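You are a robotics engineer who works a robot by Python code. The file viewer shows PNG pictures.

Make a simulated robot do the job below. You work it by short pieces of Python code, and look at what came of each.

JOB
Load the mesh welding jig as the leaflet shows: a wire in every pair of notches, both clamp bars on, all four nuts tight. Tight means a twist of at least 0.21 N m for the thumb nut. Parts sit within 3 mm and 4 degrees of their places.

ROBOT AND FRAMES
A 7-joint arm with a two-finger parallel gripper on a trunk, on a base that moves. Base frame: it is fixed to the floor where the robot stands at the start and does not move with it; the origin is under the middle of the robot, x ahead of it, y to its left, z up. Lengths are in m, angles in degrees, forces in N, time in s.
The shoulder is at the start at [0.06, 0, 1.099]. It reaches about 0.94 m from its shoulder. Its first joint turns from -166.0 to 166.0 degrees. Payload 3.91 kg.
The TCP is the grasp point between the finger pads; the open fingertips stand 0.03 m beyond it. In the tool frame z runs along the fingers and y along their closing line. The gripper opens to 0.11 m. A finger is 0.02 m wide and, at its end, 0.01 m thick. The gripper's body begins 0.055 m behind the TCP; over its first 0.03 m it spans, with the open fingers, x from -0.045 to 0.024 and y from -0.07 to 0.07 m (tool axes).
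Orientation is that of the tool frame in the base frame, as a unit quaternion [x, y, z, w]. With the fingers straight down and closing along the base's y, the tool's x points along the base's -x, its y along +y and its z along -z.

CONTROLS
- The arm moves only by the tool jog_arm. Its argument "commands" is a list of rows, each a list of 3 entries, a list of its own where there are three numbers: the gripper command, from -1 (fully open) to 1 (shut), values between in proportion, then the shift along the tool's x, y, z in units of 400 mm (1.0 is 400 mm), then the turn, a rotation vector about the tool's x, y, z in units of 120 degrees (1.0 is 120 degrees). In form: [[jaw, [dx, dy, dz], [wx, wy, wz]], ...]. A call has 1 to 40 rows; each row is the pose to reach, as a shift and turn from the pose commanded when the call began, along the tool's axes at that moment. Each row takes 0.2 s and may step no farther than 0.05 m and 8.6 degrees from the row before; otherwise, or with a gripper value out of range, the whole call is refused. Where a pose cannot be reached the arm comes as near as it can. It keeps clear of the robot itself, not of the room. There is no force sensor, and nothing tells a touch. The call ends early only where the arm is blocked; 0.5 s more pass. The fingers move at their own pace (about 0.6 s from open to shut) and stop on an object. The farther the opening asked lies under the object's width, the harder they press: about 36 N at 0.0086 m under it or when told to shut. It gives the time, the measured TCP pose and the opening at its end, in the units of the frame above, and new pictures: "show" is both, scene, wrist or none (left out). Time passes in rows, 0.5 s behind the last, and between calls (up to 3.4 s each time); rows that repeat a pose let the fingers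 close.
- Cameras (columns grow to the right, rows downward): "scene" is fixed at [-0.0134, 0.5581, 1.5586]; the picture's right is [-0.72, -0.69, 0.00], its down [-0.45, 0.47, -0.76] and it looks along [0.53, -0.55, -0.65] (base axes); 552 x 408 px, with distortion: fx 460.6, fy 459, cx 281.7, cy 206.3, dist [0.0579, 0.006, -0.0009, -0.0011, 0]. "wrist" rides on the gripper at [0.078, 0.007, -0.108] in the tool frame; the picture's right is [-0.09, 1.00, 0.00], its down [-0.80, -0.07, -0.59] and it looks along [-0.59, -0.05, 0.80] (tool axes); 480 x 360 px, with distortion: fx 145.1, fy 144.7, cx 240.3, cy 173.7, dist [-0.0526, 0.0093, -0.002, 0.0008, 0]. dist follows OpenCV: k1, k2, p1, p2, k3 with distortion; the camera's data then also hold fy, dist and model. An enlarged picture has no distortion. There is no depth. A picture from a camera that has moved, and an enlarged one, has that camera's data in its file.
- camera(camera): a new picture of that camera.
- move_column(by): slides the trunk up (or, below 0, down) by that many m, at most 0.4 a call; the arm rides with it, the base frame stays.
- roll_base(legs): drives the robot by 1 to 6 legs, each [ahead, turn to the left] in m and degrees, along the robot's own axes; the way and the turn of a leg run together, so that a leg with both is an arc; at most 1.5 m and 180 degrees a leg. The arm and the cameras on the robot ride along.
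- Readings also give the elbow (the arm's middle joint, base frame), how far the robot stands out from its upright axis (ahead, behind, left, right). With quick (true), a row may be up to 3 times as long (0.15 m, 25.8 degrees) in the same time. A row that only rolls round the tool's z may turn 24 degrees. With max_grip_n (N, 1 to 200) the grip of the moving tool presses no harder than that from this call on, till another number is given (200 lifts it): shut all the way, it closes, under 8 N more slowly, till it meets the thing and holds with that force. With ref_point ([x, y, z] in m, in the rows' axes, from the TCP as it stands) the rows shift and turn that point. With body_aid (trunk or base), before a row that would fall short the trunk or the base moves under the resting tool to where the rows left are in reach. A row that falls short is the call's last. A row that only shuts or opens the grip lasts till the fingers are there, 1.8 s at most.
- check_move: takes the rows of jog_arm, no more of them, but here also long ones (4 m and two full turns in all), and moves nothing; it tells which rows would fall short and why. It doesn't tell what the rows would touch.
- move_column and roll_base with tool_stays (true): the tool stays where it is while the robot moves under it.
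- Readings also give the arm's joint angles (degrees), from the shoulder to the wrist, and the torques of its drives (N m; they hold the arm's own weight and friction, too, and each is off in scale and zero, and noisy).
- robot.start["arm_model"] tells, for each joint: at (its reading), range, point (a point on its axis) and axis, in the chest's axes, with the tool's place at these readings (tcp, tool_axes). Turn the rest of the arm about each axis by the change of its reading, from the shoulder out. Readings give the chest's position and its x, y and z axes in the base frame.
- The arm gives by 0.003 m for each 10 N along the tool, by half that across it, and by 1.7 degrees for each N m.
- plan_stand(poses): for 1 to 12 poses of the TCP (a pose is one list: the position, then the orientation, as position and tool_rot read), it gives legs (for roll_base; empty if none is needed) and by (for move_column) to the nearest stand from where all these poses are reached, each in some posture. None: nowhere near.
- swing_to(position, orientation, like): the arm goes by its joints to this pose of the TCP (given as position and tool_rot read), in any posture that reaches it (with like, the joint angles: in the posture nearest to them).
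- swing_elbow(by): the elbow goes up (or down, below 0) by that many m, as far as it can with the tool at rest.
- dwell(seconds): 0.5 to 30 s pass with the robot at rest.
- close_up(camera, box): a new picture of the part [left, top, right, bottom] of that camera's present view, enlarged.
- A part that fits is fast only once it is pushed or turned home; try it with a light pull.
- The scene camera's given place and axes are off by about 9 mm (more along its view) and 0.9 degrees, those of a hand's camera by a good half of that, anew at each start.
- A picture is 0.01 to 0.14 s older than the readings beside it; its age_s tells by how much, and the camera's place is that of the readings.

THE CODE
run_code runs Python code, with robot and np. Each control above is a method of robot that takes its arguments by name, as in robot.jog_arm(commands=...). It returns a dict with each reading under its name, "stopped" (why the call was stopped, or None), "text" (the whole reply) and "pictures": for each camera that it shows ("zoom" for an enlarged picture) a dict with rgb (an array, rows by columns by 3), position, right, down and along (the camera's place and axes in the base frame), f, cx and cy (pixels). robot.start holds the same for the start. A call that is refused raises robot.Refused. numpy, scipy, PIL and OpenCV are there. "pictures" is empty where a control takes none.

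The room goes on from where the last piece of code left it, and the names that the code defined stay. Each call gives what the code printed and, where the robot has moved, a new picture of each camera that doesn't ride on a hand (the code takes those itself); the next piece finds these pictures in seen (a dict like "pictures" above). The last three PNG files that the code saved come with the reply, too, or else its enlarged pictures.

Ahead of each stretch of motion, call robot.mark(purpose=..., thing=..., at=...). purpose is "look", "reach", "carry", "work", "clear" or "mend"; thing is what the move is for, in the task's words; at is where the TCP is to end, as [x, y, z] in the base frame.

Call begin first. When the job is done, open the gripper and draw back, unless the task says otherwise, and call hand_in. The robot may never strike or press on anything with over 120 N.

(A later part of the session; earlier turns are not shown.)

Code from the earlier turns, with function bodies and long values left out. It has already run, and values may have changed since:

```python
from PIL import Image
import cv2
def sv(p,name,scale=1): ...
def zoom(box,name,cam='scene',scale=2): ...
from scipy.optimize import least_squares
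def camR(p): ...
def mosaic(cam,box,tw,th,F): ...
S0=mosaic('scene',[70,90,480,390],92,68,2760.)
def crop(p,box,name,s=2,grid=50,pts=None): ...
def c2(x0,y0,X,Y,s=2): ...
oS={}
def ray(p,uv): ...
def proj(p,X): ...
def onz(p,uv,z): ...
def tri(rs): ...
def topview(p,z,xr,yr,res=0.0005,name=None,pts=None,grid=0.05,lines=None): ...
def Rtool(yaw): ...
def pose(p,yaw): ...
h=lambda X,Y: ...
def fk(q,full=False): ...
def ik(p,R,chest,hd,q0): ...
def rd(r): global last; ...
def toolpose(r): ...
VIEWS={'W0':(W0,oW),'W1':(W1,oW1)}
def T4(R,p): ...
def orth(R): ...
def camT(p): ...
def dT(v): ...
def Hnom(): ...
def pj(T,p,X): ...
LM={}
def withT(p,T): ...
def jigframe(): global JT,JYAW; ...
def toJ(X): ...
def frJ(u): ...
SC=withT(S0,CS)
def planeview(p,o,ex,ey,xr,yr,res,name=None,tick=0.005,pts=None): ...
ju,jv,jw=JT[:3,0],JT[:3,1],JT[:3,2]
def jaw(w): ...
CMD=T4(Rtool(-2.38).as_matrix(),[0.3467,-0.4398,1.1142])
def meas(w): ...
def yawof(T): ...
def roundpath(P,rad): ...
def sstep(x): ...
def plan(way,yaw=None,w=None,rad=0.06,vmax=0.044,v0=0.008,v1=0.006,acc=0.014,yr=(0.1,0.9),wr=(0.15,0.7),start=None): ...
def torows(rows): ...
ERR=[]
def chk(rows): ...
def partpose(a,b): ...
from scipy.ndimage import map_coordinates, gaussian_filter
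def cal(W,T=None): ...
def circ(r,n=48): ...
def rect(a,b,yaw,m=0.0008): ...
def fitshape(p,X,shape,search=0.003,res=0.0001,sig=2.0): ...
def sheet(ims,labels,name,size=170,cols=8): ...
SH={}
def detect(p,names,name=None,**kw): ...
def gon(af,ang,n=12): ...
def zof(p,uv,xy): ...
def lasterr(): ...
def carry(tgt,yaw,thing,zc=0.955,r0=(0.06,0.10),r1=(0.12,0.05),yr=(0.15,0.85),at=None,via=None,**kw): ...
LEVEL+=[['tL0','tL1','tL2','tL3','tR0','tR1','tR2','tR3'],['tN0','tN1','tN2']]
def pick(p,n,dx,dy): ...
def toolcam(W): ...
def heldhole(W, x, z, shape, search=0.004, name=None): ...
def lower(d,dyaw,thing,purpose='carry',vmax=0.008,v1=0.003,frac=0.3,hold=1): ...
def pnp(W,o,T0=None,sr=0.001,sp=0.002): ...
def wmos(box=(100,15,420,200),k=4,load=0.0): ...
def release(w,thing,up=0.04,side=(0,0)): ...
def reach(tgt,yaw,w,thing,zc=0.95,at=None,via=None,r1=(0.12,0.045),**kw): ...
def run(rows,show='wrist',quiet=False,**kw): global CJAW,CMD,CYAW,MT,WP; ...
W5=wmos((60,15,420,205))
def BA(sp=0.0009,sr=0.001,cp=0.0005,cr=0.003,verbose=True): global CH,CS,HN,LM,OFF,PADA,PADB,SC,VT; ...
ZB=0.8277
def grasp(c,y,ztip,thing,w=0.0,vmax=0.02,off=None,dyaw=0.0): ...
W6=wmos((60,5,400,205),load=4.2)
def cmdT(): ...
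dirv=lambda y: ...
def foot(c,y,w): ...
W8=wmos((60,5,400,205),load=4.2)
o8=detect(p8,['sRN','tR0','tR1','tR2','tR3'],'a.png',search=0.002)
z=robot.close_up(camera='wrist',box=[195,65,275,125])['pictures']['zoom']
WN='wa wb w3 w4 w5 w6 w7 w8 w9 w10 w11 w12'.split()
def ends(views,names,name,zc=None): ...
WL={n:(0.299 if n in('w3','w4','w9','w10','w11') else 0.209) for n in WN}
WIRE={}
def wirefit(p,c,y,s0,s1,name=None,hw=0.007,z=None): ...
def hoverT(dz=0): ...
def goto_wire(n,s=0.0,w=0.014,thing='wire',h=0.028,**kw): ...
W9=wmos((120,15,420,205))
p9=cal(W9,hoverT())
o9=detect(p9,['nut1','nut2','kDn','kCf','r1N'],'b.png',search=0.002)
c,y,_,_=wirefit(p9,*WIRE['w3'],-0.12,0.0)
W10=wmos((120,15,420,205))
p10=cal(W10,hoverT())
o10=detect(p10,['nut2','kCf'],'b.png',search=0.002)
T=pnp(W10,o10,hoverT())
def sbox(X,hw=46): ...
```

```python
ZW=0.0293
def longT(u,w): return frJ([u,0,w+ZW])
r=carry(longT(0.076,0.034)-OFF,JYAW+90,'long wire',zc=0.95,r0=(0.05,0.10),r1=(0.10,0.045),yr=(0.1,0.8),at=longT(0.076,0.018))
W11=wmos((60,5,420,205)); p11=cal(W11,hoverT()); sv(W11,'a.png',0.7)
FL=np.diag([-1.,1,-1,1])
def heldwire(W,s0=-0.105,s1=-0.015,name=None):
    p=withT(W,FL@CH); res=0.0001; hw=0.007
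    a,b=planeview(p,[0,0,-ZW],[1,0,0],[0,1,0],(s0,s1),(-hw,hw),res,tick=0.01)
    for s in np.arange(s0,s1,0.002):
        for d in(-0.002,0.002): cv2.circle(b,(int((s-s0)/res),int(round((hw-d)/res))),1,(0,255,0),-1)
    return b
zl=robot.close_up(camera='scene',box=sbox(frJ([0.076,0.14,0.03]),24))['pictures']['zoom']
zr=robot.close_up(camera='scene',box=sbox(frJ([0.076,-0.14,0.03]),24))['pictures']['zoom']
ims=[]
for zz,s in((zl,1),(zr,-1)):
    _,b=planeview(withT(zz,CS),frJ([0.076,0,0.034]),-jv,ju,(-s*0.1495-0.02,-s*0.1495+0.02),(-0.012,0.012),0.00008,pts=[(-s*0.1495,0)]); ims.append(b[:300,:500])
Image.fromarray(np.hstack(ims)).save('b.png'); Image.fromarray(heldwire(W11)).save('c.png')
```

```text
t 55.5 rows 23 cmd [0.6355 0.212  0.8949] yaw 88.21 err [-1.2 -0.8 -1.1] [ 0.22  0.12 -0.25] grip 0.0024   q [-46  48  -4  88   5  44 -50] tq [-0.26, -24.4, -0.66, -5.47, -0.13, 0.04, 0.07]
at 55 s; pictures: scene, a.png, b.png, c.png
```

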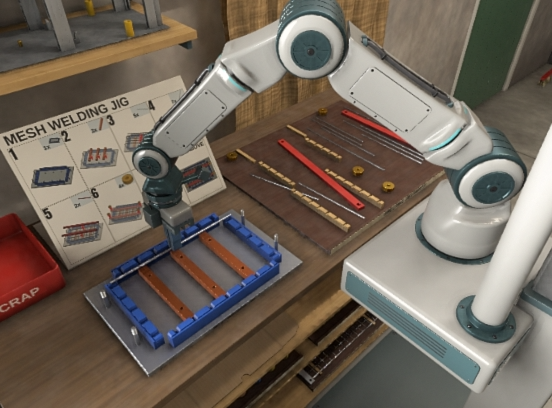

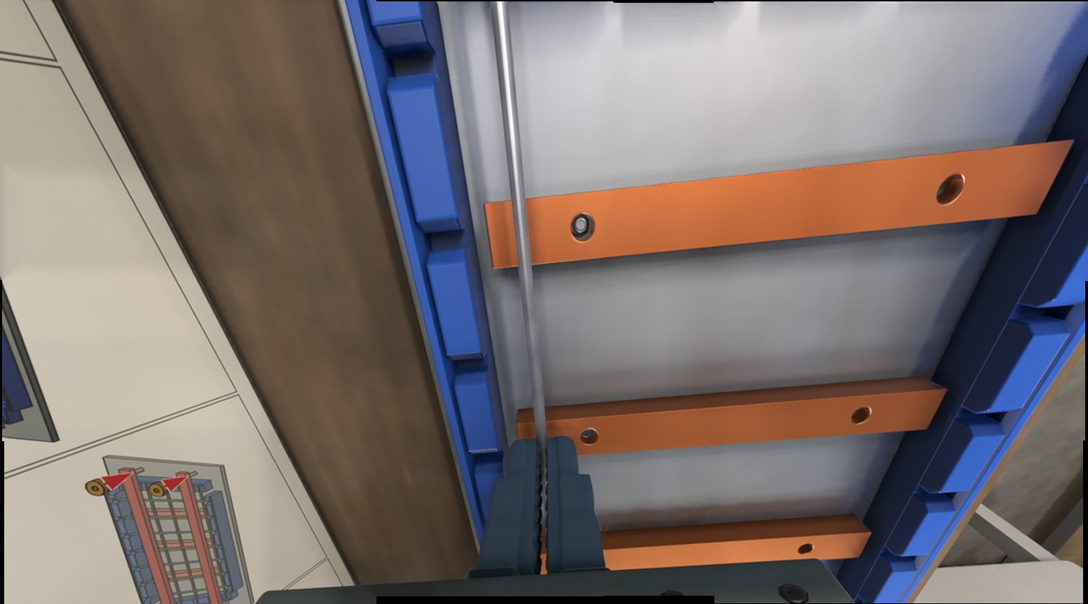

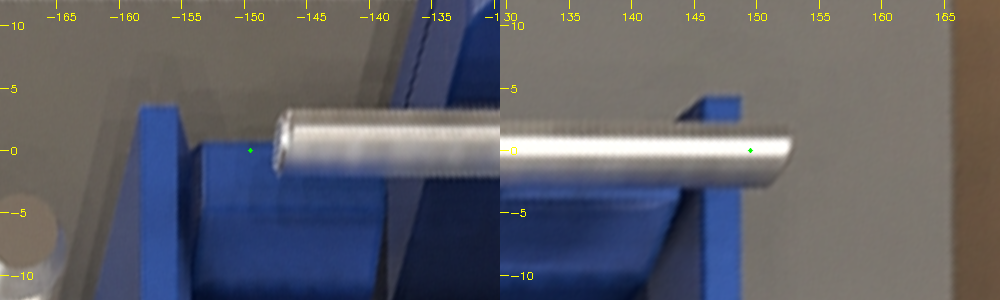

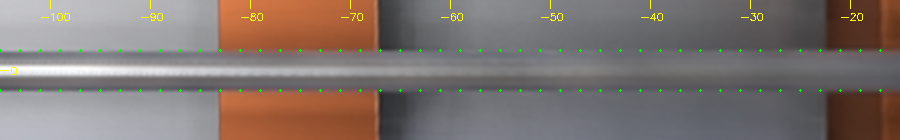

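```python
def smos(box): return withT(mosaic('scene',list(box),92,68,2760.),CS)
S1=smos([120,215,285,330])
HOLES=[]
for a,v in(('R',-76),('M',0),('L',76)):
    for b,u in(('N',-57),('F',57)):
        n='h'+a+b; LM[n]=frJ([u/1000,v/1000,0.016]); SH[n]=circ(0.0039); HOLES.append(n)
oh=detect(S1,HOLES,'a.png',search=0.0015)
o11=detect(p11,['hRF','hRN','hMF','hMN','hLN','pRF','tF0','tF1','tF2'],'b.png',search=0.003)
p8=cal(W8,VT.get('W8',T)); 
sd=BA(verbose=False); p8=cal(W8,VT['W8']); p6=cal(W6,VT['W6'])
o8b=detect(p8,['hMN','hMF','hLF'],'c.png',search=0.0015)
```

```text
at 55 s; pictures: a.png, b.png, c.png
```

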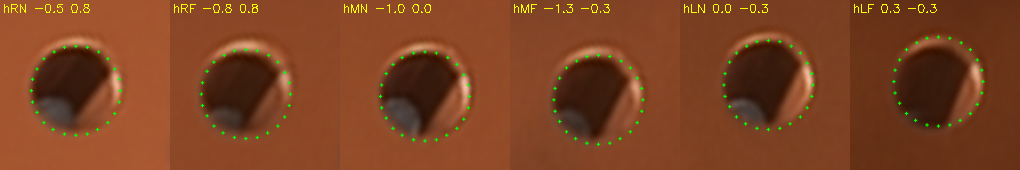

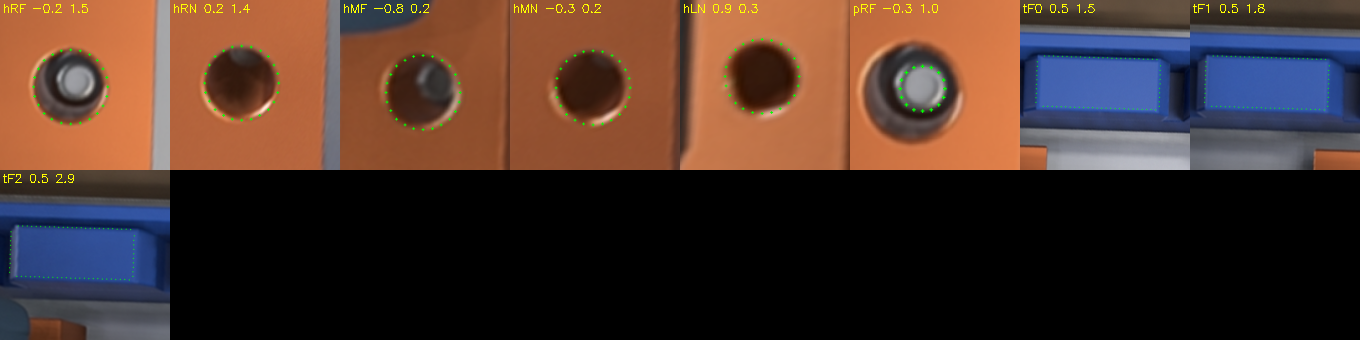

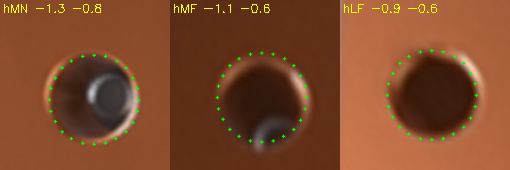

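```python
def endview(a,b,w,name,half=0.016):
    """scene close-ups of both ends of a wire whose wanted ends are a,b (jig u,v) at height w"""
    ims=[]; a=np.array(a);b=np.array(b); d=(b-a)/np.linalg.norm(b-a); ex=JT[:3,:2]@d; ey=np.cross([0,0,1],ex)
    for e in(a,b):
        X=frJ([e[0],e[1],w]); zz=robot.close_up(camera='scene',box=sbox(X,22))['pictures']['zoom']
        _,im=planeview(withT(zz,CS),X,ex,ey,(-half,half),(-0.009,0.009),0.00007,pts=[(0,0)],tick=0.002); ims.append(im[:256,:456])
    out=np.hstack(ims)
    if name: Image.fromarray(out).save(name)
    return out
r=lower(JT[:3,:3]@np.array([0,0.0023,-0.0162]),0.1,'long wire',frac=0.35)
endview((0.076,0.1495),(0.076,-0.1495),0.018,'a.png');
zoom(sbox(frJ([0.076,0.14,0.02]),20),'b.png',scale=1); zoom(sbox(frJ([0.076,-0.14,0.02]),20),'c.png',scale=1);
```

```text
t 56.4 rows 3 cmd [0.6356 0.2143 0.8787] yaw 88.31 err [0.6 1.8 0.5] [-0.04  0.01 -0.09] grip 0.0024   q [-46  50  -4  88   5  43 -50] tq [-0.69, -25.68, -0.64, -4.84, -0.2, 0.05, 0.07]
at 56 s; pictures: scene, a.png, b.png, c.png
```

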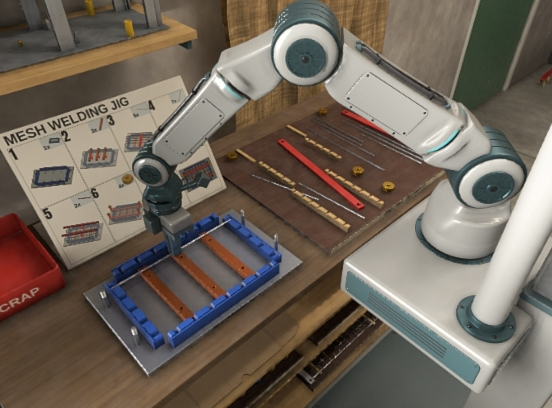

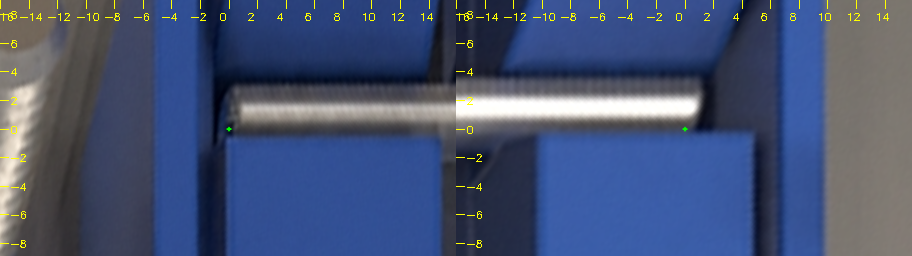

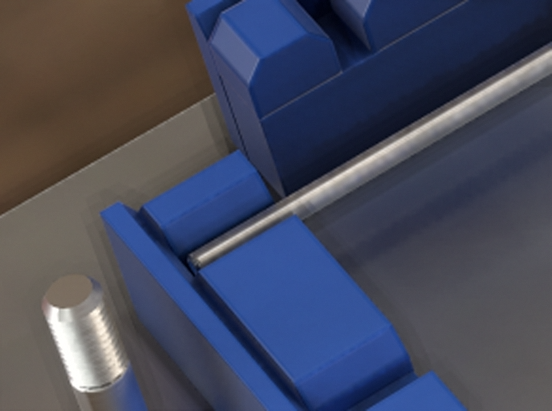

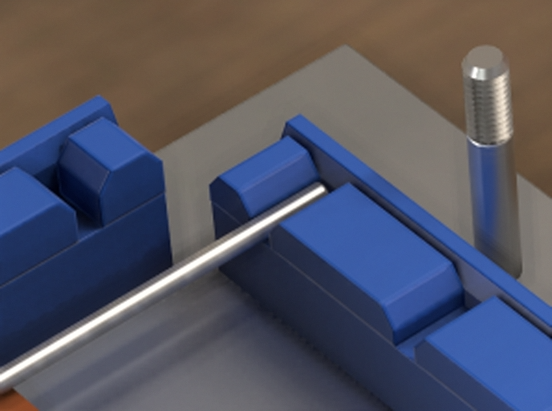

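```python
for n in HOLES: oS[n]=proj(SC,onz(S1,oh[n],LM[n][2]))
LEVEL.append(HOLES)
VIEWS['W11']=(W11,{n:o11[n] for n in['hRF','hRN','hMF','hMN','hLN','pRF']}); VIEWS['W8'][1].update({n:o8b[n] for n in['hMN','hMF']})
sd=BA(); print(toJ(LM['hMN'])*1000)
def pick_wire(n,s=0.0,w=0.010,thing='wire',zc=0.945,rng=None,name='a.png',go=True,**kw):
    goto_wire(n,s,w,thing,zc=zc,**kw)
    global WH,PH
    WH=wmos((160,15,320,205),k=4); PH=cal(WH,hoverT())
    c0,y0=WIRE[n]; a=max(-WL[n]/2+0.004,s-0.115) 
    c,y,fit,vis=wirefit(PH,c0,y0,a,s-0.0)
    _,e=planeview(PH,c0+dirv(y0)*(-WL[n]/2),dirv(y0),dirv(y0+90),(-0.008,0.008),(-0.007,0.007),0.0001,tick=0.002,pts=[(0,0)])
    Image.fromarray(np.hstack([e[:140],vis[:140]])).save(name); print(n,'fit',fit*1000)
    WIRE[n]=[c,y]
    if go: take_wire(n,s,thing,fit)
def take_wire(n,s,thing,fit=None,lat=0.0):
    c,y=WIRE[n]
    if fit is not None: assert abs(fit[0]+fit[1]*s)<0.0025 and abs(fit[1])<0.015
    r=grasp(c+s*dirv(y)+lat*dirv(y+90),y,ZB+0.0008,thing)
    assert 0.0015<r['grip_width']<0.0045, r['grip_width']
def hover_long(u,s=0.0,name='b.png'):
    carry(frJ([u,s,0.034+ZW])-OFF,JYAW+90,'long wire',zc=0.95,r0=(0.05,0.10),r1=(0.10,0.045),yr=(0.1,0.8),at=frJ([u,s,0.018+ZW]))
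    endview((u,0.1495),(u,-0.1495),0.034,name)
release(0.010,'long wire',up=0.035)
pick_wire('w4',thing='long wire'); hover_long(0.038)
```

```text
rms [0.43, 0.6, 0.63, 0.24, 0.42, 0.24, 0.48, 0.44, 0.43, 0.51, 0.15, 0.26, 0.59, 0.19, 0.52, 0.64]
hand [  80.9449    7.1915 -111.7935] [ 0.1777  0.3861 -0.2548] sd [0.1455 0.1957 0.5546] a,b [0.0096 0.0006] off [-0.444  -1.0417 -0.586 ]
W0 -read [0.  0.4 0.2] [ 0.05 -0.02  0.1 ]
W1 -read [-0.3  0.1 -0.2] [-0.04 -0.03  0.04] -cmd [-0.4 -1.1 -0.4] [-0.04  0.01  0.  ] 0
W2 -read [ 0.4 -0.2  0.3] [ 0.02  0.02 -0.01] -cmd [-0.3 -1.  -0.5] [-0.23  0.11 -0.17] 0
W3 -read [-0.5  0.1  0. ] [-0.    0.03  0.03] -cmd [-0.6 -0.7 -0.8] [-0.09  0.14  0.  ] 4.2
W4 -read [ 1.7  0.3 -0.3] [-0.   -0.   -0.05] -cmd [-0.3 -1.1  1.2] [-0.13  0.12  0.07] -3.0
W5 -read [-0.8  1.  -0.2] [-0.02  0.01 -0.07] -cmd [-0.6 -1.4 -1.1] [0.14 0.1  0.12] 0.0
W6 -read [-0.5 -0.6  0.7] [-0.   -0.02 -0.02] -cmd [ 0.1 -0.6 -1.6] [-0.12  0.   -0.03] 4.2
W7 -read [ 0.3  1.5 -0.3] [ 0.01 -0.01 -0.04] -cmd [-0.5 -0.9 -0.7] [0.07 0.02 0.01] 0.0
W8 -read [ 0.2 -0.9 -0.5] [0.   0.03 0.02] -cmd [-0.4 -1.2 -0.5] [-0.15 -0.15 -0.05] 4.2
W9 -read [-0.5 -1.2 -0.1] [ 0.01 -0.   -0.03] -cmd [-0.8 -0.9 -0.7] [-0.03 -0.07 -0.24] 0.0
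W11 -read [ 0.4 -0.3  0.4] [-0.    0.   -0.01] -cmd [-0.6 -1.4 -0.7] [ 0.2   0.15 -0.22] 0.0
jig [0.5588 0.2135 0.8315] yaw -1.79 wire z 0.8311 copper z 0.8443 red z 0.8383 span 341.43
[-57.6187  -0.4357  15.3322]
t 62.4 rows 21 cmd [ 0.6543 -0.3852  0.8863] yaw -2.48 err [-1.  -1.3 -2.2] [-0.15 -0.01  0.08] grip 0.0106   q [  5  43 -24 106  27  37 -46] tq [-0.32, -22.32, -3.79, -3.9, -0.1, -0.03, 0.12]
w4 fit [ 0.0104 -2.1998]
t 63.9 rows 5 cmd [ 0.6543 -0.3852  0.8591] yaw -2.60 err [-0.6 -1.   0.1] [-0.14 -0.09  0.2 ] grip 0.0025   q [  6  46 -23 105  30  34 -48] tq [-0.25, -22.19, -3.87, -3.62, -0.13, 0.03, 0.08]
t 69.2 rows 24 cmd [0.5972 0.2134 0.8954] yaw 88.21 err [-0.8  1.  -1.8] [ 0.02 -0.14 -0.28] grip 0.0025   q [-49  45  -4  95   4  40 -47] tq [0.12, -23.84, 0.0, -4.94, -0.07, 0.1, 0.02]
at 69 s; pictures: scene, a.png, b.png
```

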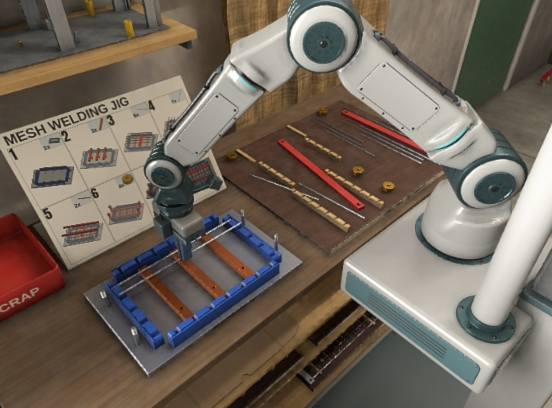

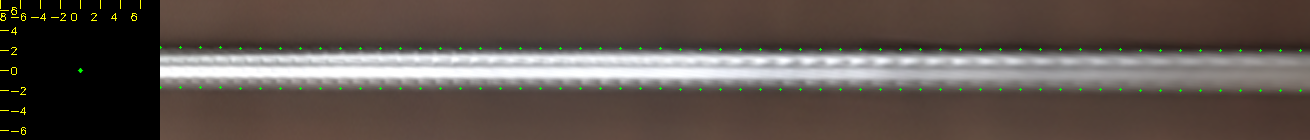

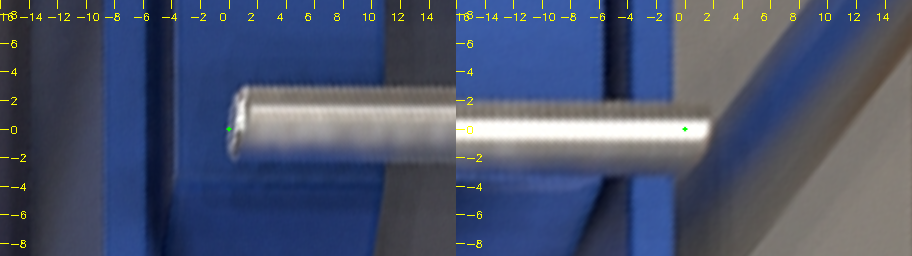

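```python
ZW=0.0288
for n in WN:
    a=LM[n+'N'].copy(); b=LM[n+'F'].copy()
    y=np.degrees(np.arctan2(*(b-a)[[1,0]])); c=a+dirv(y)*(WL[n]/2+0.0002); c[2]=0.8303; WIRE[n]=[c,y]
def seat_long(u,du,dv,dyaw,name='c.png'):
    zt=frJ([0,0,0.018+ZW])[2]-OFF[2]-0.0002
    lower(JT[:3,:3]@np.array([du/1000,dv/1000,zt-CMD[2,3]]),dyaw,'long wire',frac=0.35)
    return endview((u,0.1495),(u,-0.1495),0.018,name)
def hover_long(u,s=0.0,name='b.png'):
    carry(frJ([u,s,0.034+ZW])-OFF+[0.0003,0.0003,0],JYAW+90.2,'long wire',zc=0.95,r0=(0.05,0.10),r1=(0.10,0.045),yr=(0.1,0.8),at=frJ([u,s,0.018+ZW]))
    endview((u,0.1495),(u,-0.1495),0.034,name)
seat_long(0.038,0.5,0.4,0.2)
assert abs(ERR[-1][2][2])<0.003
release(0.010,'long wire',up=0.035)
pick_wire('w11',thing='long wire'); hover_long(0.0)
```

```text
t 70.0 rows 3 cmd [0.5977 0.2138 0.8787] yaw 88.41 err [-0.7  0.6 -1.4] [-0.02 -0.12  0.02] grip 0.0025   q [-49  46  -4  95   4  39 -47] tq [-0.63, -24.77, -0.71, -4.47, -0.19, -0.04, 0.05]
t 76.2 rows 23 cmd [ 0.6605 -0.5754  0.8863] yaw -1.85 err [-0.2 -1.8 -2.2] [ 0.04 -0.08 -0.05] grip 0.0105   q [ 25  56 -24  78  26  52 -57] tq [0.11, -26.3, -4.15, -5.03, -0.03, -0.07, 0.02]
w11 fit [-0.2207 -3.7319]
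t 77.5 rows 5 cmd [ 0.6605 -0.5756  0.8591] yaw -2.06 err [-0.5  0.1 -0.4] [ 0.06 -0.02  0.15] grip 0.0024   q [ 24  59 -25  78  28  50 -58] tq [-0.44, -26.54, -4.66, -4.77, -0.12, -0.06, 0.08]
t 83.1 rows 26 cmd [0.5595 0.2149 0.8949] yaw 88.41 err [ 1.   1.1 -1.6] [ 0.   -0.17 -0.01] grip 0.0024   q [-52  42  -3 101   4  37 -44] tq [0.04, -23.26, 0.1, -4.56, -0.06, 0.03, 0.0]
at 83 s; pictures: scene, c.png, a.png, b.png
```

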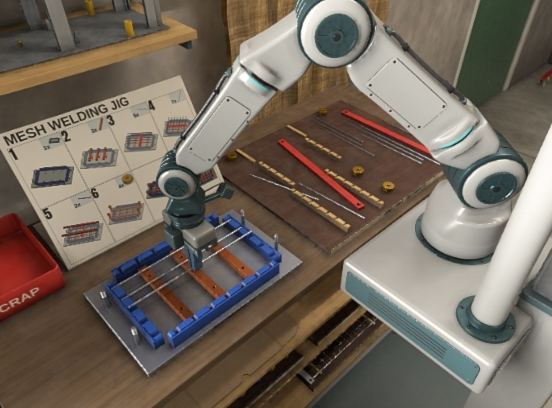

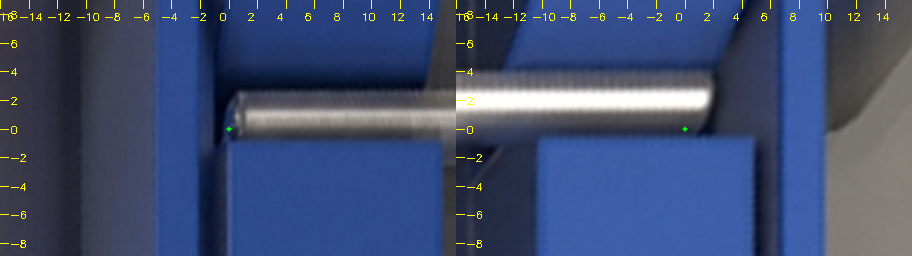

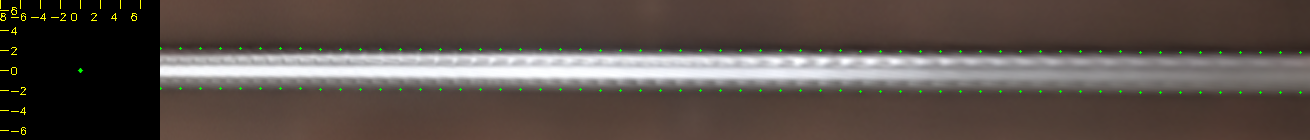

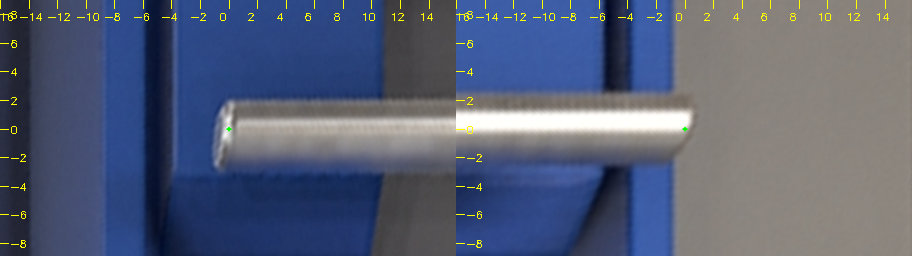

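```python
seat_long(0.0,0.0,-0.3,-0.05)
assert abs(ERR[-1][2][2])<0.003
release(0.0075,'long wire',up=0.035)
WIRE['w9'][0]=WIRE['w9'][0]+0.001*dirv(WIRE['w9'][1]+90)
pick_wire('w9',thing='long wire',w=0.0075,go=False,h=0.016)
for n,a,b in(('w10',0.0,0.06),('w8',-0.02,0.045)):
    c,y,fit,vis=wirefit(PH,*WIRE[n],a,b,hw=0.006); print(n,c,y,fit*1000); WIRE[n+'_']=[c,y]
c,y=WIRE['w9']
for n in('w10_','w8_'):
    c2_,y2=WIRE[n]; print(n,((c-c2_)@dirv(y2+90))*1000)
planeview(PH,c,dirv(y),dirv(y+90),(-0.09,0.04),(-0.045,0.03),0.0001,'b.png',pts=[(a,b) for a in(-0.01,0.01) for b in(-0.0127,-0.0027,0.0047,0.0147)]);
```

```text
t 84.1 rows 3 cmd [0.5595 0.2146 0.8787] yaw 88.36 err [ 1.3  1.8 -0.3] [ 0.09 -0.11 -0.04] grip 0.0024   q [-51  44  -3 101   4  35 -44] tq [0.29, -23.35, 0.11, -4.1, -0.05, -0.07, -0.01]
t 90.8 rows 23 cmd [ 0.6055 -0.5015  0.8743] yaw -2.51 err [-0.8 -0.2 -1. ] [ 0.17 -0.05 -0.  ] grip 0.0067   q [ 20  47 -24 101  28  38 -59] tq [-0.06, -22.79, -3.82, -4.02, 0.0, -0.05, 0.03]
w9 fit [-1.977  -2.4113]
w10 [ 0.5463 -0.5178  0.8303] -2.7490682451580026 [-1.2975 -4.8563]
w8 [ 0.5562 -0.4834  0.8303] -1.8475877669369953 [-1.0343 -1.8494]
w10_ 16.054061488034463
w8_ -19.502708547000122
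at 91 s; pictures: scene, c.png, a.png, b.png
```

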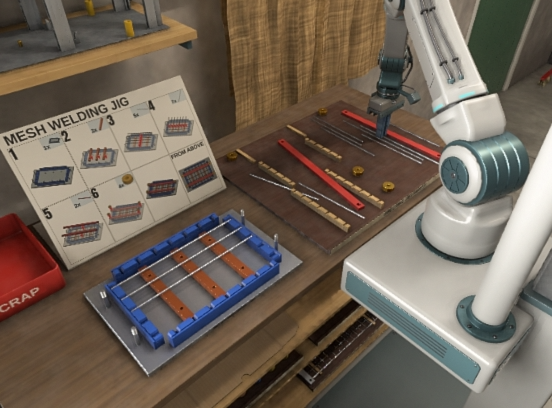

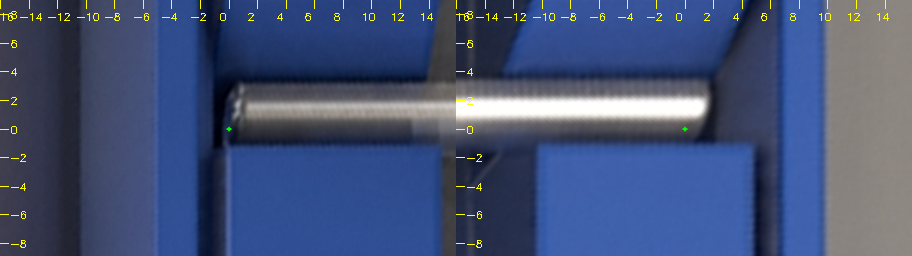

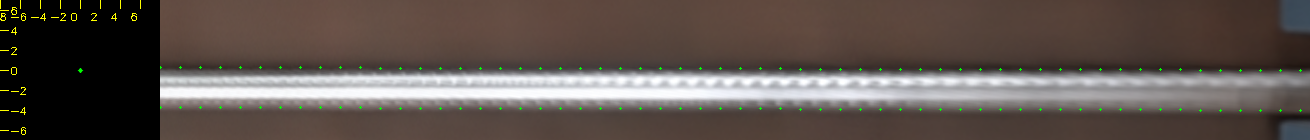

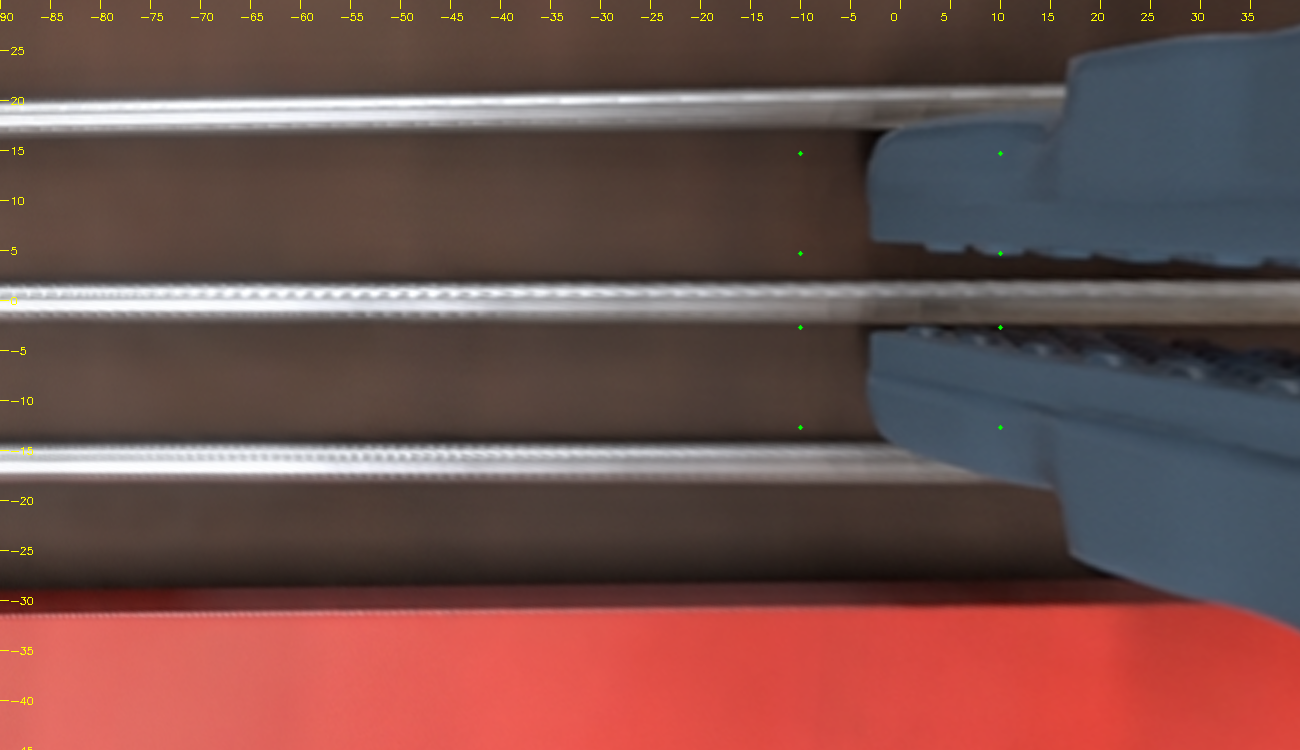

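```python
take_wire('w9',0.0,'long wire',lat=0.0006)
W=wmos((160,15,320,205)); p=cal(W,hoverT(0.0005)); c,y=WIRE['w9']
planeview(p,c,dirv(y),dirv(y+90),(-0.09,0.01),(-0.035,0.025),0.0001,'a.png');
hover_long(-0.038)
```

```text
t 92.0 rows 4 cmd [ 0.6054 -0.5029  0.8591] yaw -2.65 err [ 0.1 -1.  -1.7] [-0.    0.09  0.13] grip 0.0025   q [ 21  49 -23 100  29  37 -60] tq [-0.58, -22.16, -3.19, -3.04, -0.02, 0.03, 0.06]
t 97.6 rows 25 cmd [0.5215 0.2161 0.8949] yaw 88.41 err [-0.6 -0.1 -0.6] [ 0.01  0.26 -0.09] grip 0.0025   q [-55  40  -3 106   4  34 -42] tq [-0.56, -22.68, -0.19, -4.55, -0.15, 0.13, 0.12]
at 98 s; pictures: scene, a.png, b.png
```

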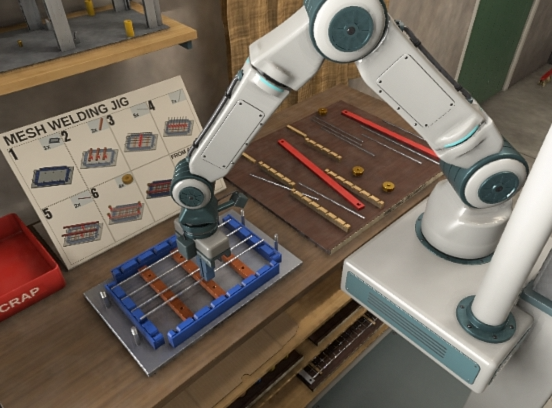

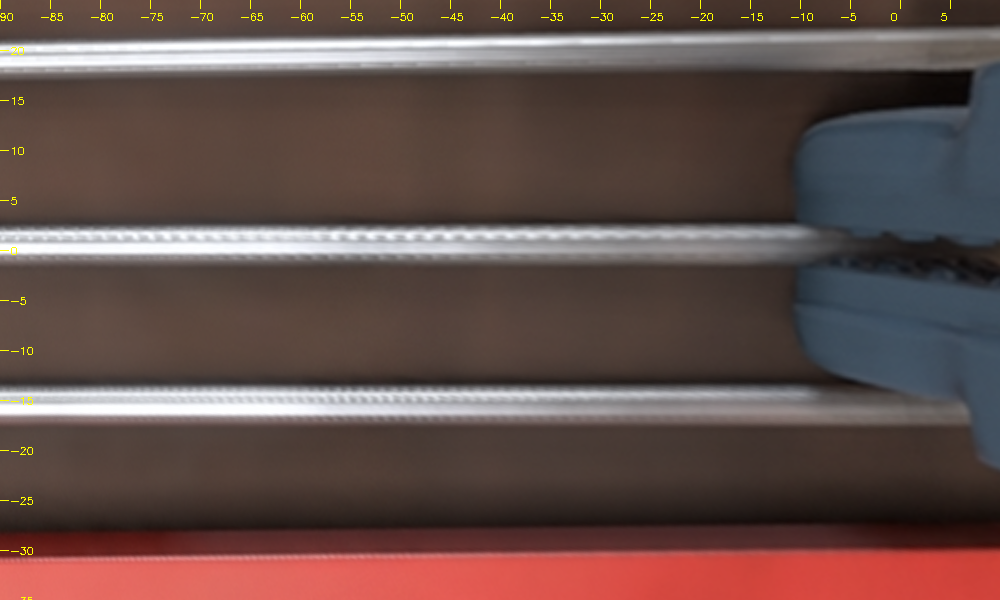

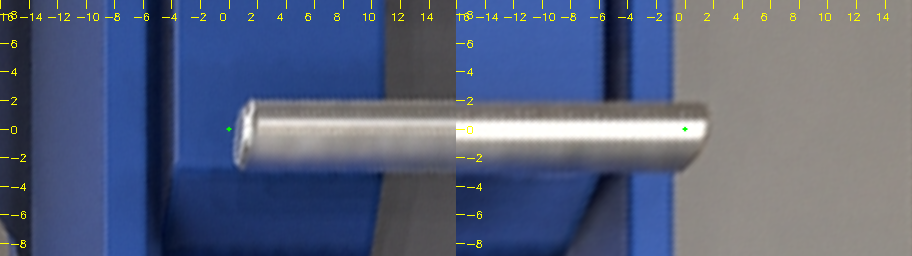

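```python
seat_long(-0.038,0.4,0.9,0.0)
assert abs(ERR[-1][2][2])<0.003
release(0.0075,'long wire',up=0.035)
c,y=WIRE['w10']; WIRE['w10']=[c+0.0003*dirv(y+90),-2.65]
pick_wire('w10',s=-0.04,thing='long wire',w=0.0075,go=False,h=0.013,r1=(0.10,0.035))
c,y=WIRE['w10']; g=c-0.04*dirv(y); print('tcp rel',(cmdT()[:3,3]-g)@dirv(y+90)*1000,y,yawof(MT))
Xb=g.copy(); Xb[2]=LM['r2N'][2]
_,a=planeview(PH,g,dirv(y),dirv(y+90),(-0.06,0.02),(-0.02,0.016),0.00007,tick=0.002)
_,b=planeview(PH,Xb,dirv(y),dirv(y+90),(-0.06,0.02),(-0.02,0.0),0.00007,tick=0.002)
Image.fromarray(np.vstack([a,b])).save('b.png')
```

```text
t 98.6 rows 3 cmd [0.522  0.2169 0.8787] yaw 88.41 err [ 0.6  0.2 -0.1] [ 0.    0.31 -0.1 ] grip 0.0025   q [-54  42  -3 106   4  33 -41] tq [-0.6, -21.64, -0.57, -4.1, -0.14, 0.09, 0.11]
t 104.9 rows 23 cmd [ 0.5068 -0.5133  0.8713] yaw -2.65 err [-0.2 -2.1 -0.9] [-0.12  0.14  0.05] grip 0.0071   q [ 27  42 -23 114  30  31 -72] tq [-0.18, -21.27, -3.33, -3.13, 0.0, -0.06, 0.01]
w10 fit [-1.0927 -1.027 ]
tcp rel 1.051580566088922 -2.7088451016849624 -2.6019154346824878
at 105 s; pictures: scene, c.png, a.png, b.png
```

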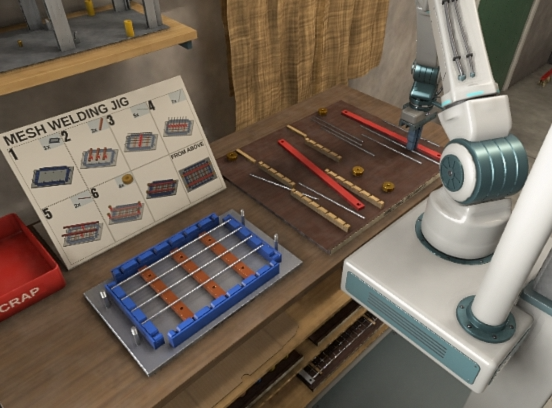

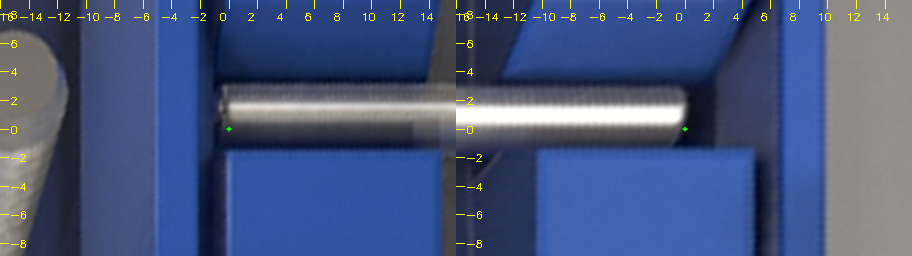

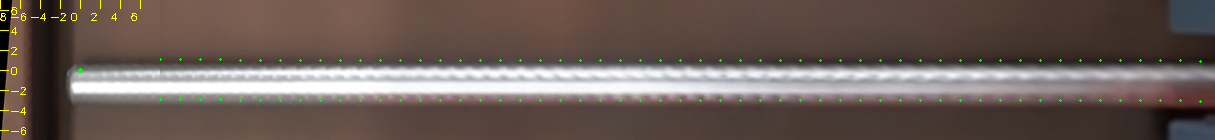

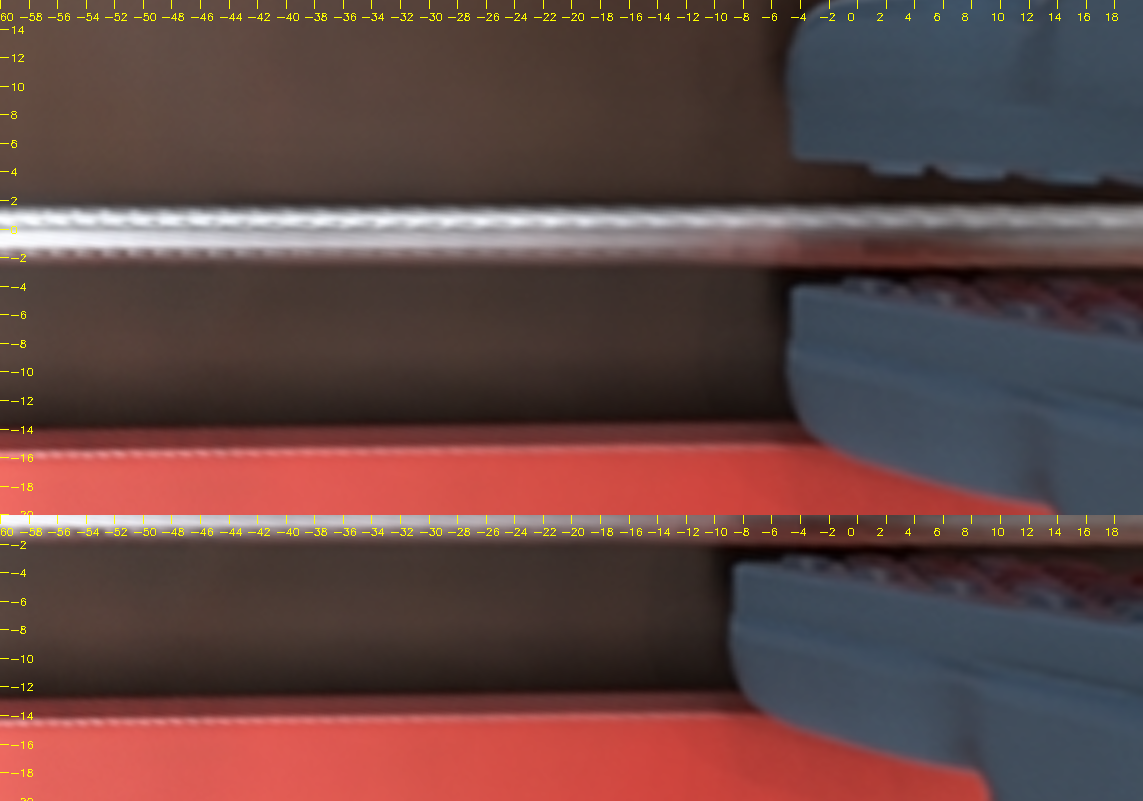

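```python
c,y=WIRE['w10']; WIRE['w10']=[c-0.0007*dirv(y),y]
take_wire('w10',-0.04,'long wire',lat=0.00095)
W=wmos((160,15,320,205)); p=cal(W,hoverT(0.0005)); c,y=WIRE['w10']
planeview(p,c-0.04*dirv(y),dirv(y),dirv(y+90),(-0.09,0.01),(-0.025,0.015),0.0001,'a.png');
hover_long(-0.076,-0.04)
```

```text
t 105.9 rows 4 cmd [ 0.5061 -0.5133  0.8591] yaw -2.71 err [ 0.4 -0.1  0.8] [-0.02  0.15  0.14] grip 0.0025   q [ 28  43 -22 114  31  29 -73] tq [0.28, -20.38, -2.95, -3.24, 0.0, -0.11, 0.03]
t 111.5 rows 25 cmd [0.4823 0.1773 0.8949] yaw 88.41 err [-0.2  0.7  0.3] [ 0.08 -0.14  0.09] grip 0.0025   q [-54  34  -1 117   2  28 -39] tq [0.3, -19.56, 0.35, -3.88, -0.04, 0.12, 0.01]
at 112 s; pictures: scene, a.png, b.png
```

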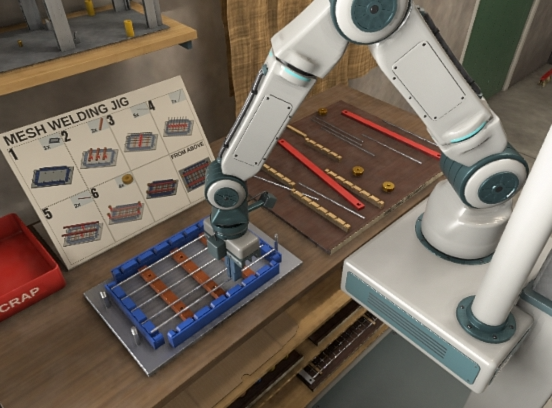

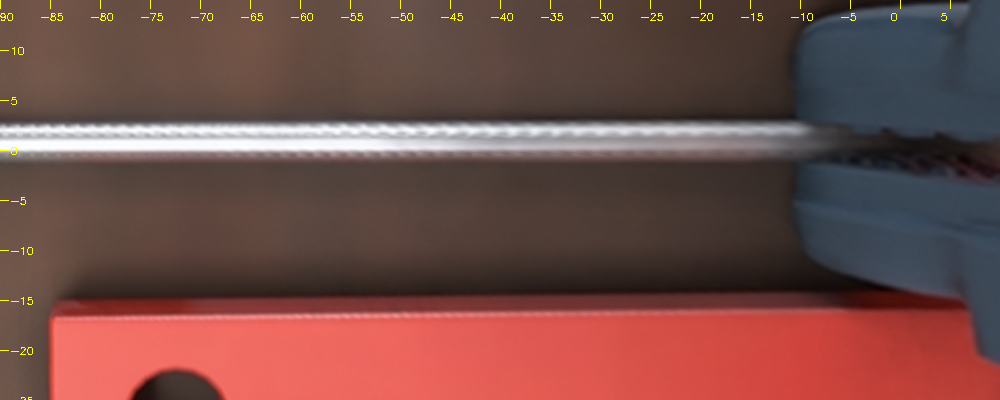

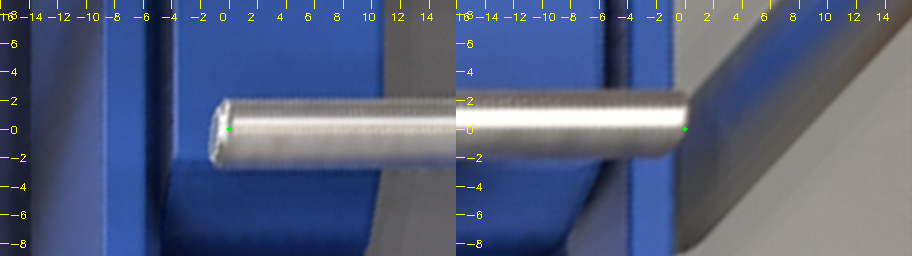

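```python
seat_long(-0.076,0.0,-0.6,-0.1,name=None)
assert abs(ERR[-1][2][2])<0.003
release(0.010,'long wire',up=0.035)
pick_wire('wb',thing='short wire',go=False)
S2=smos([95,205,290,355]); sv(S2,'b.png',1)
Image.fromarray(np.vstack([cv2.resize(endview((u,0.1495),(u,-0.1495),0.018,None),None,fx=0.6,fy=0.6,interpolation=cv2.INTER_AREA) for u in(0.076,0.038,0,-0.038,-0.076)])).save('c.png')
```

```text
t 112.5 rows 3 cmd [0.4823 0.1767 0.8787] yaw 88.31 err [-0.   0.9 -2. ] [-0.02 -0.07  0.1 ] grip 0.0025   q [-54  37  -1 117   2  26 -39] tq [-0.28, -20.61, 0.26, -3.01, -0.17, -0.09, -0.02]
t 117.9 rows 19 cmd [ 0.5276 -0.1765  0.8863] yaw 2.77 err [ 1.3 -1.   0.2] [ 0.08  0.11 -0.01] grip 0.0106   q [-14  28 -15 139  27  16 -30] tq [0.12, -15.89, -0.73, -2.05, -0.01, -0.01, 0.03]
wb fit [ 0.137  -0.7085]
at 118 s; pictures: scene, a.png, b.png, c.png
```

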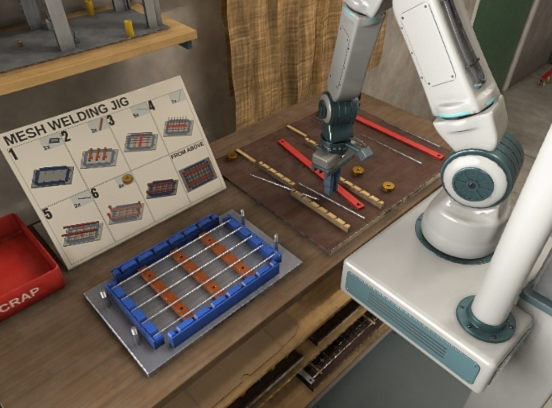

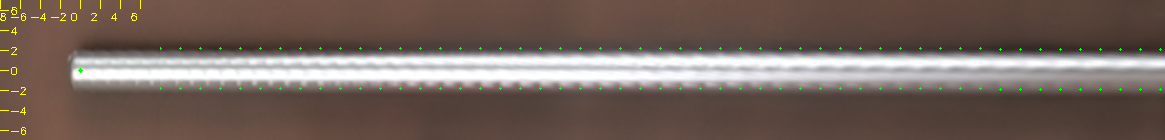

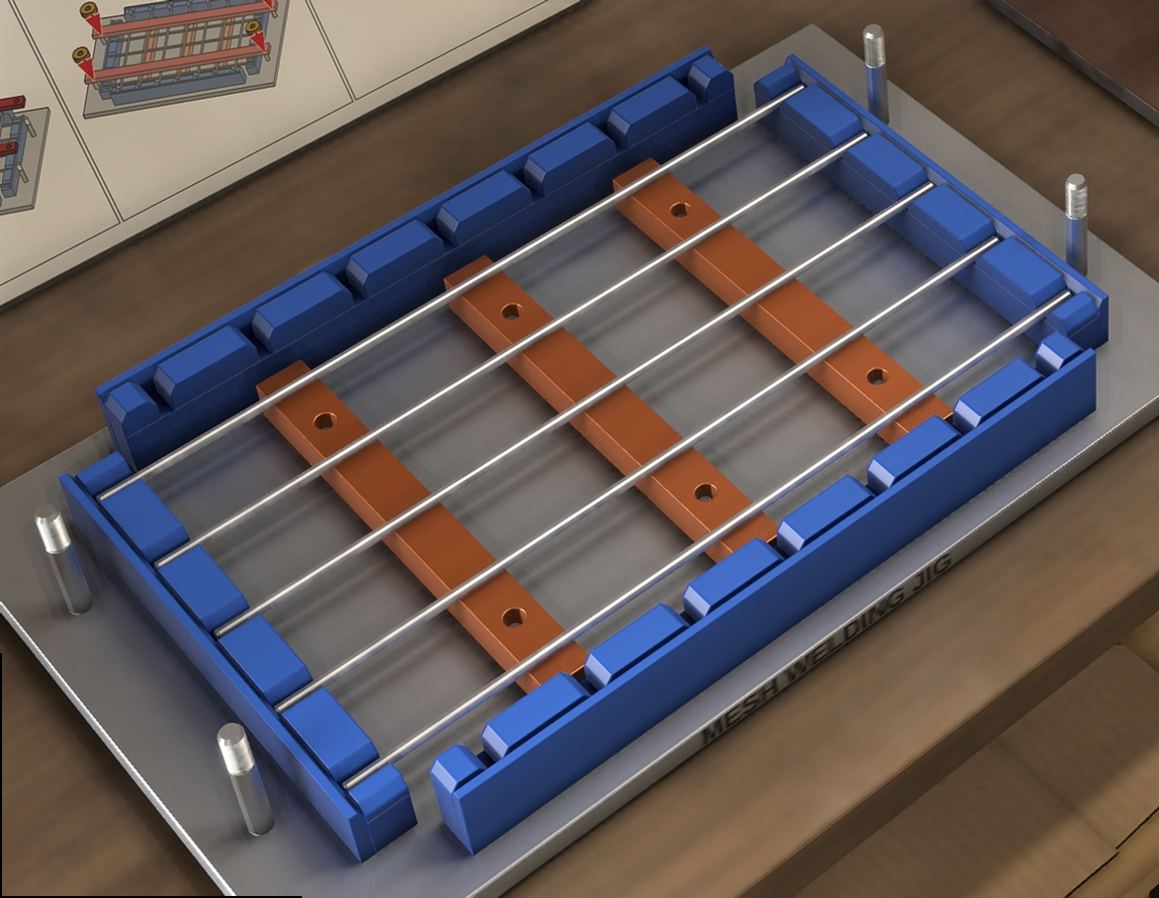

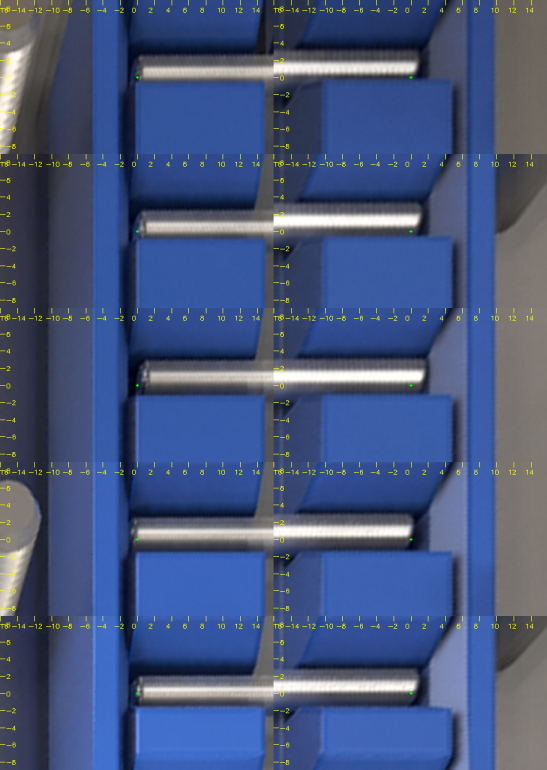

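```python
def endpos(p,X,y,half=0.006):
    a,_=planeview(p,X,dirv(y),dirv(y+90),(-half,half),(-0.0012,0.0012),0.0001,tick=0)
    pr=gaussian_filter(a.astype(np.float32).min(2).mean(0),2); return -half+np.argmax(np.gradient(pr))*0.0001
def fix_end(n):
    c,y=WIRE[n]; e=endpos(PH,c-dirv(y)*WL[n]/2,y); print('end',round(e*1000,1))
    if abs(e)<0.003: WIRE[n]=[c+e*dirv(y),y]
def hover_short(v,s=0.0,name='b.png',via=None):
    carry(frJ([s,v,0.038+ZW])-OFF+[0,0.0002,0],JYAW,'short wire',zc=0.945,r0=(0.05,0.10),r1=(0.08,0.04),yr=(0.1,0.8),at=frJ([s,v,0.022+ZW]),via=via)
    a=endview((-0.1045,v),(0.1045,v),0.038,None)
    z=robot.close_up(camera='wrist',box=[175,0,295,90])['pictures']['zoom']; p=cal(z,hoverT()); ims=[]
    for w in(0.038,0.029):
        _,b=planeview(p,frJ([-0.1045,v,w]),ju,jv,(-0.016,0.016),(-0.009,0.009),0.00007,pts=[(0,0),(-0.006,-0.005),(-0.006,0.005),(0.01,-0.005),(0.01,0.005)][:1 if w>0.03 else 5],tick=0.002); ims.append(b[:256,:456])
    Image.fromarray(np.vstack([a,np.hstack(ims)])).save(name)
def seat_short(v,du,dv,dyaw,name='c.png'):
    zt=frJ([0,0,0.022+ZW])[2]-OFF[2]-0.0001
    lower(JT[:3,:3]@np.array([du/1000,dv/1000,zt-CMD[2,3]]),dyaw,'short wire',frac=0.35)
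    endview((-0.1045,v),(0.1045,v),0.022,name); assert abs(ERR[-1][2][2])<0.0035
fix_end('wb'); take_wire('wb',0.0,'short wire'); hover_short(0.114)
```

```text
end -0.8
t 119.4 rows 5 cmd [ 0.5268 -0.1764  0.8591] yaw 2.73 err [ 0.2 -1.4 -1.3] [-0.06  0.02  0.02] grip 0.0025   q [-10  32 -10 139  29  11 -33] tq [-0.52, -16.35, -0.58, -1.46, -0.04, 0.08, 0.09]
t 123.7 rows 19 cmd [0.5628 0.3287 0.8989] yaw -1.79 err [-0.2 -0.  -1.3] [-0.02  0.18  0.18] grip 0.0025   q [-69  54 -22  78  23  52  41] tq [0.03, -26.62, -3.66, -5.1, 0.05, -0.04, 0.01]
at 124 s; pictures: scene, b.png
```

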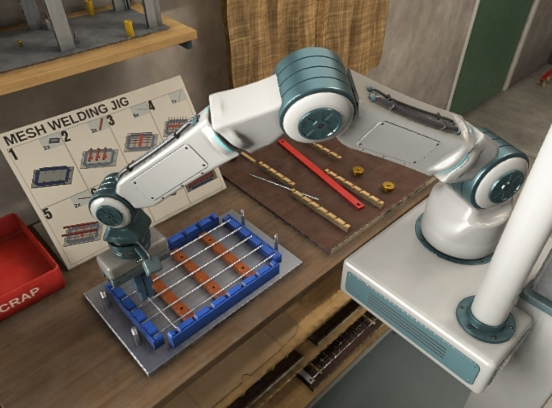

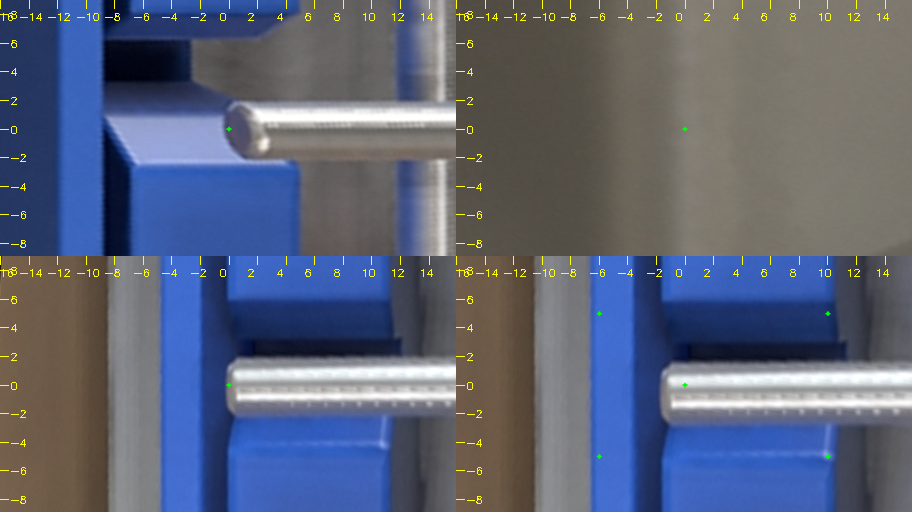

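```python
seat_short(0.114,-0.8,0.2,-0.1)
release(0.010,'short wire',up=0.035)
pick_wire('wa',s=0.045,thing='short wire',go=False,h=0.03)
c,y=WIRE['wa']; g=c+0.045*dirv(y)
topview(SC,LM['kBn'][2],(0.60,0.78),(-0.18,-0.08),0.0002,'b.png',lines=foot(g,y,0.010),grid=0.01);
_,e=planeview(PH,c+dirv(y)*0.1045,dirv(y),dirv(y+90),(-0.012,0.012),(-0.007,0.007),0.0001,tick=0.002,pts=[(0,0)]); 
_,e2=planeview(cal(W5,VT['W5']),c-dirv(y)*0.1045,dirv(y),dirv(y+90),(-0.012,0.012),(-0.007,0.007),0.0001,tick=0.002,pts=[(0,0)]); 
Image.fromarray(np.vstack([np.array(Image.open('a.png'))[:140,:912],np.array(Image.open('c.png'))[:,:912],np.hstack([e2[:140,:240],e[:140,:240],np.zeros((140,432,3),np.uint8)])])).save('a.png')
import os; os.remove('c.png')
```

```text
t 124.6 rows 3 cmd [0.562  0.3289 0.8828] yaw -1.89 err [ 0.5 -0.9 -0.4] [0.09 0.07 0.26] grip 0.0025   q [-69  56 -22  78  23  50  40] tq [-0.36, -26.3, -3.97, -4.68, -0.17, 0.31, 0.04]
t 129.6 rows 16 cmd [ 0.6936 -0.1203  0.8883] yaw 14.08 err [ 1.2 -0.3 -1.3] [ 0.04  0.15 -0.22] grip 0.0107   q [-21  41 -17 107  20  35 -25] tq [0.18, -21.68, -2.19, -3.83, -0.01, -0.04, 0.01]
wa fit [0.1403 6.0113]
at 130 s; pictures: scene, b.png, a.png
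```

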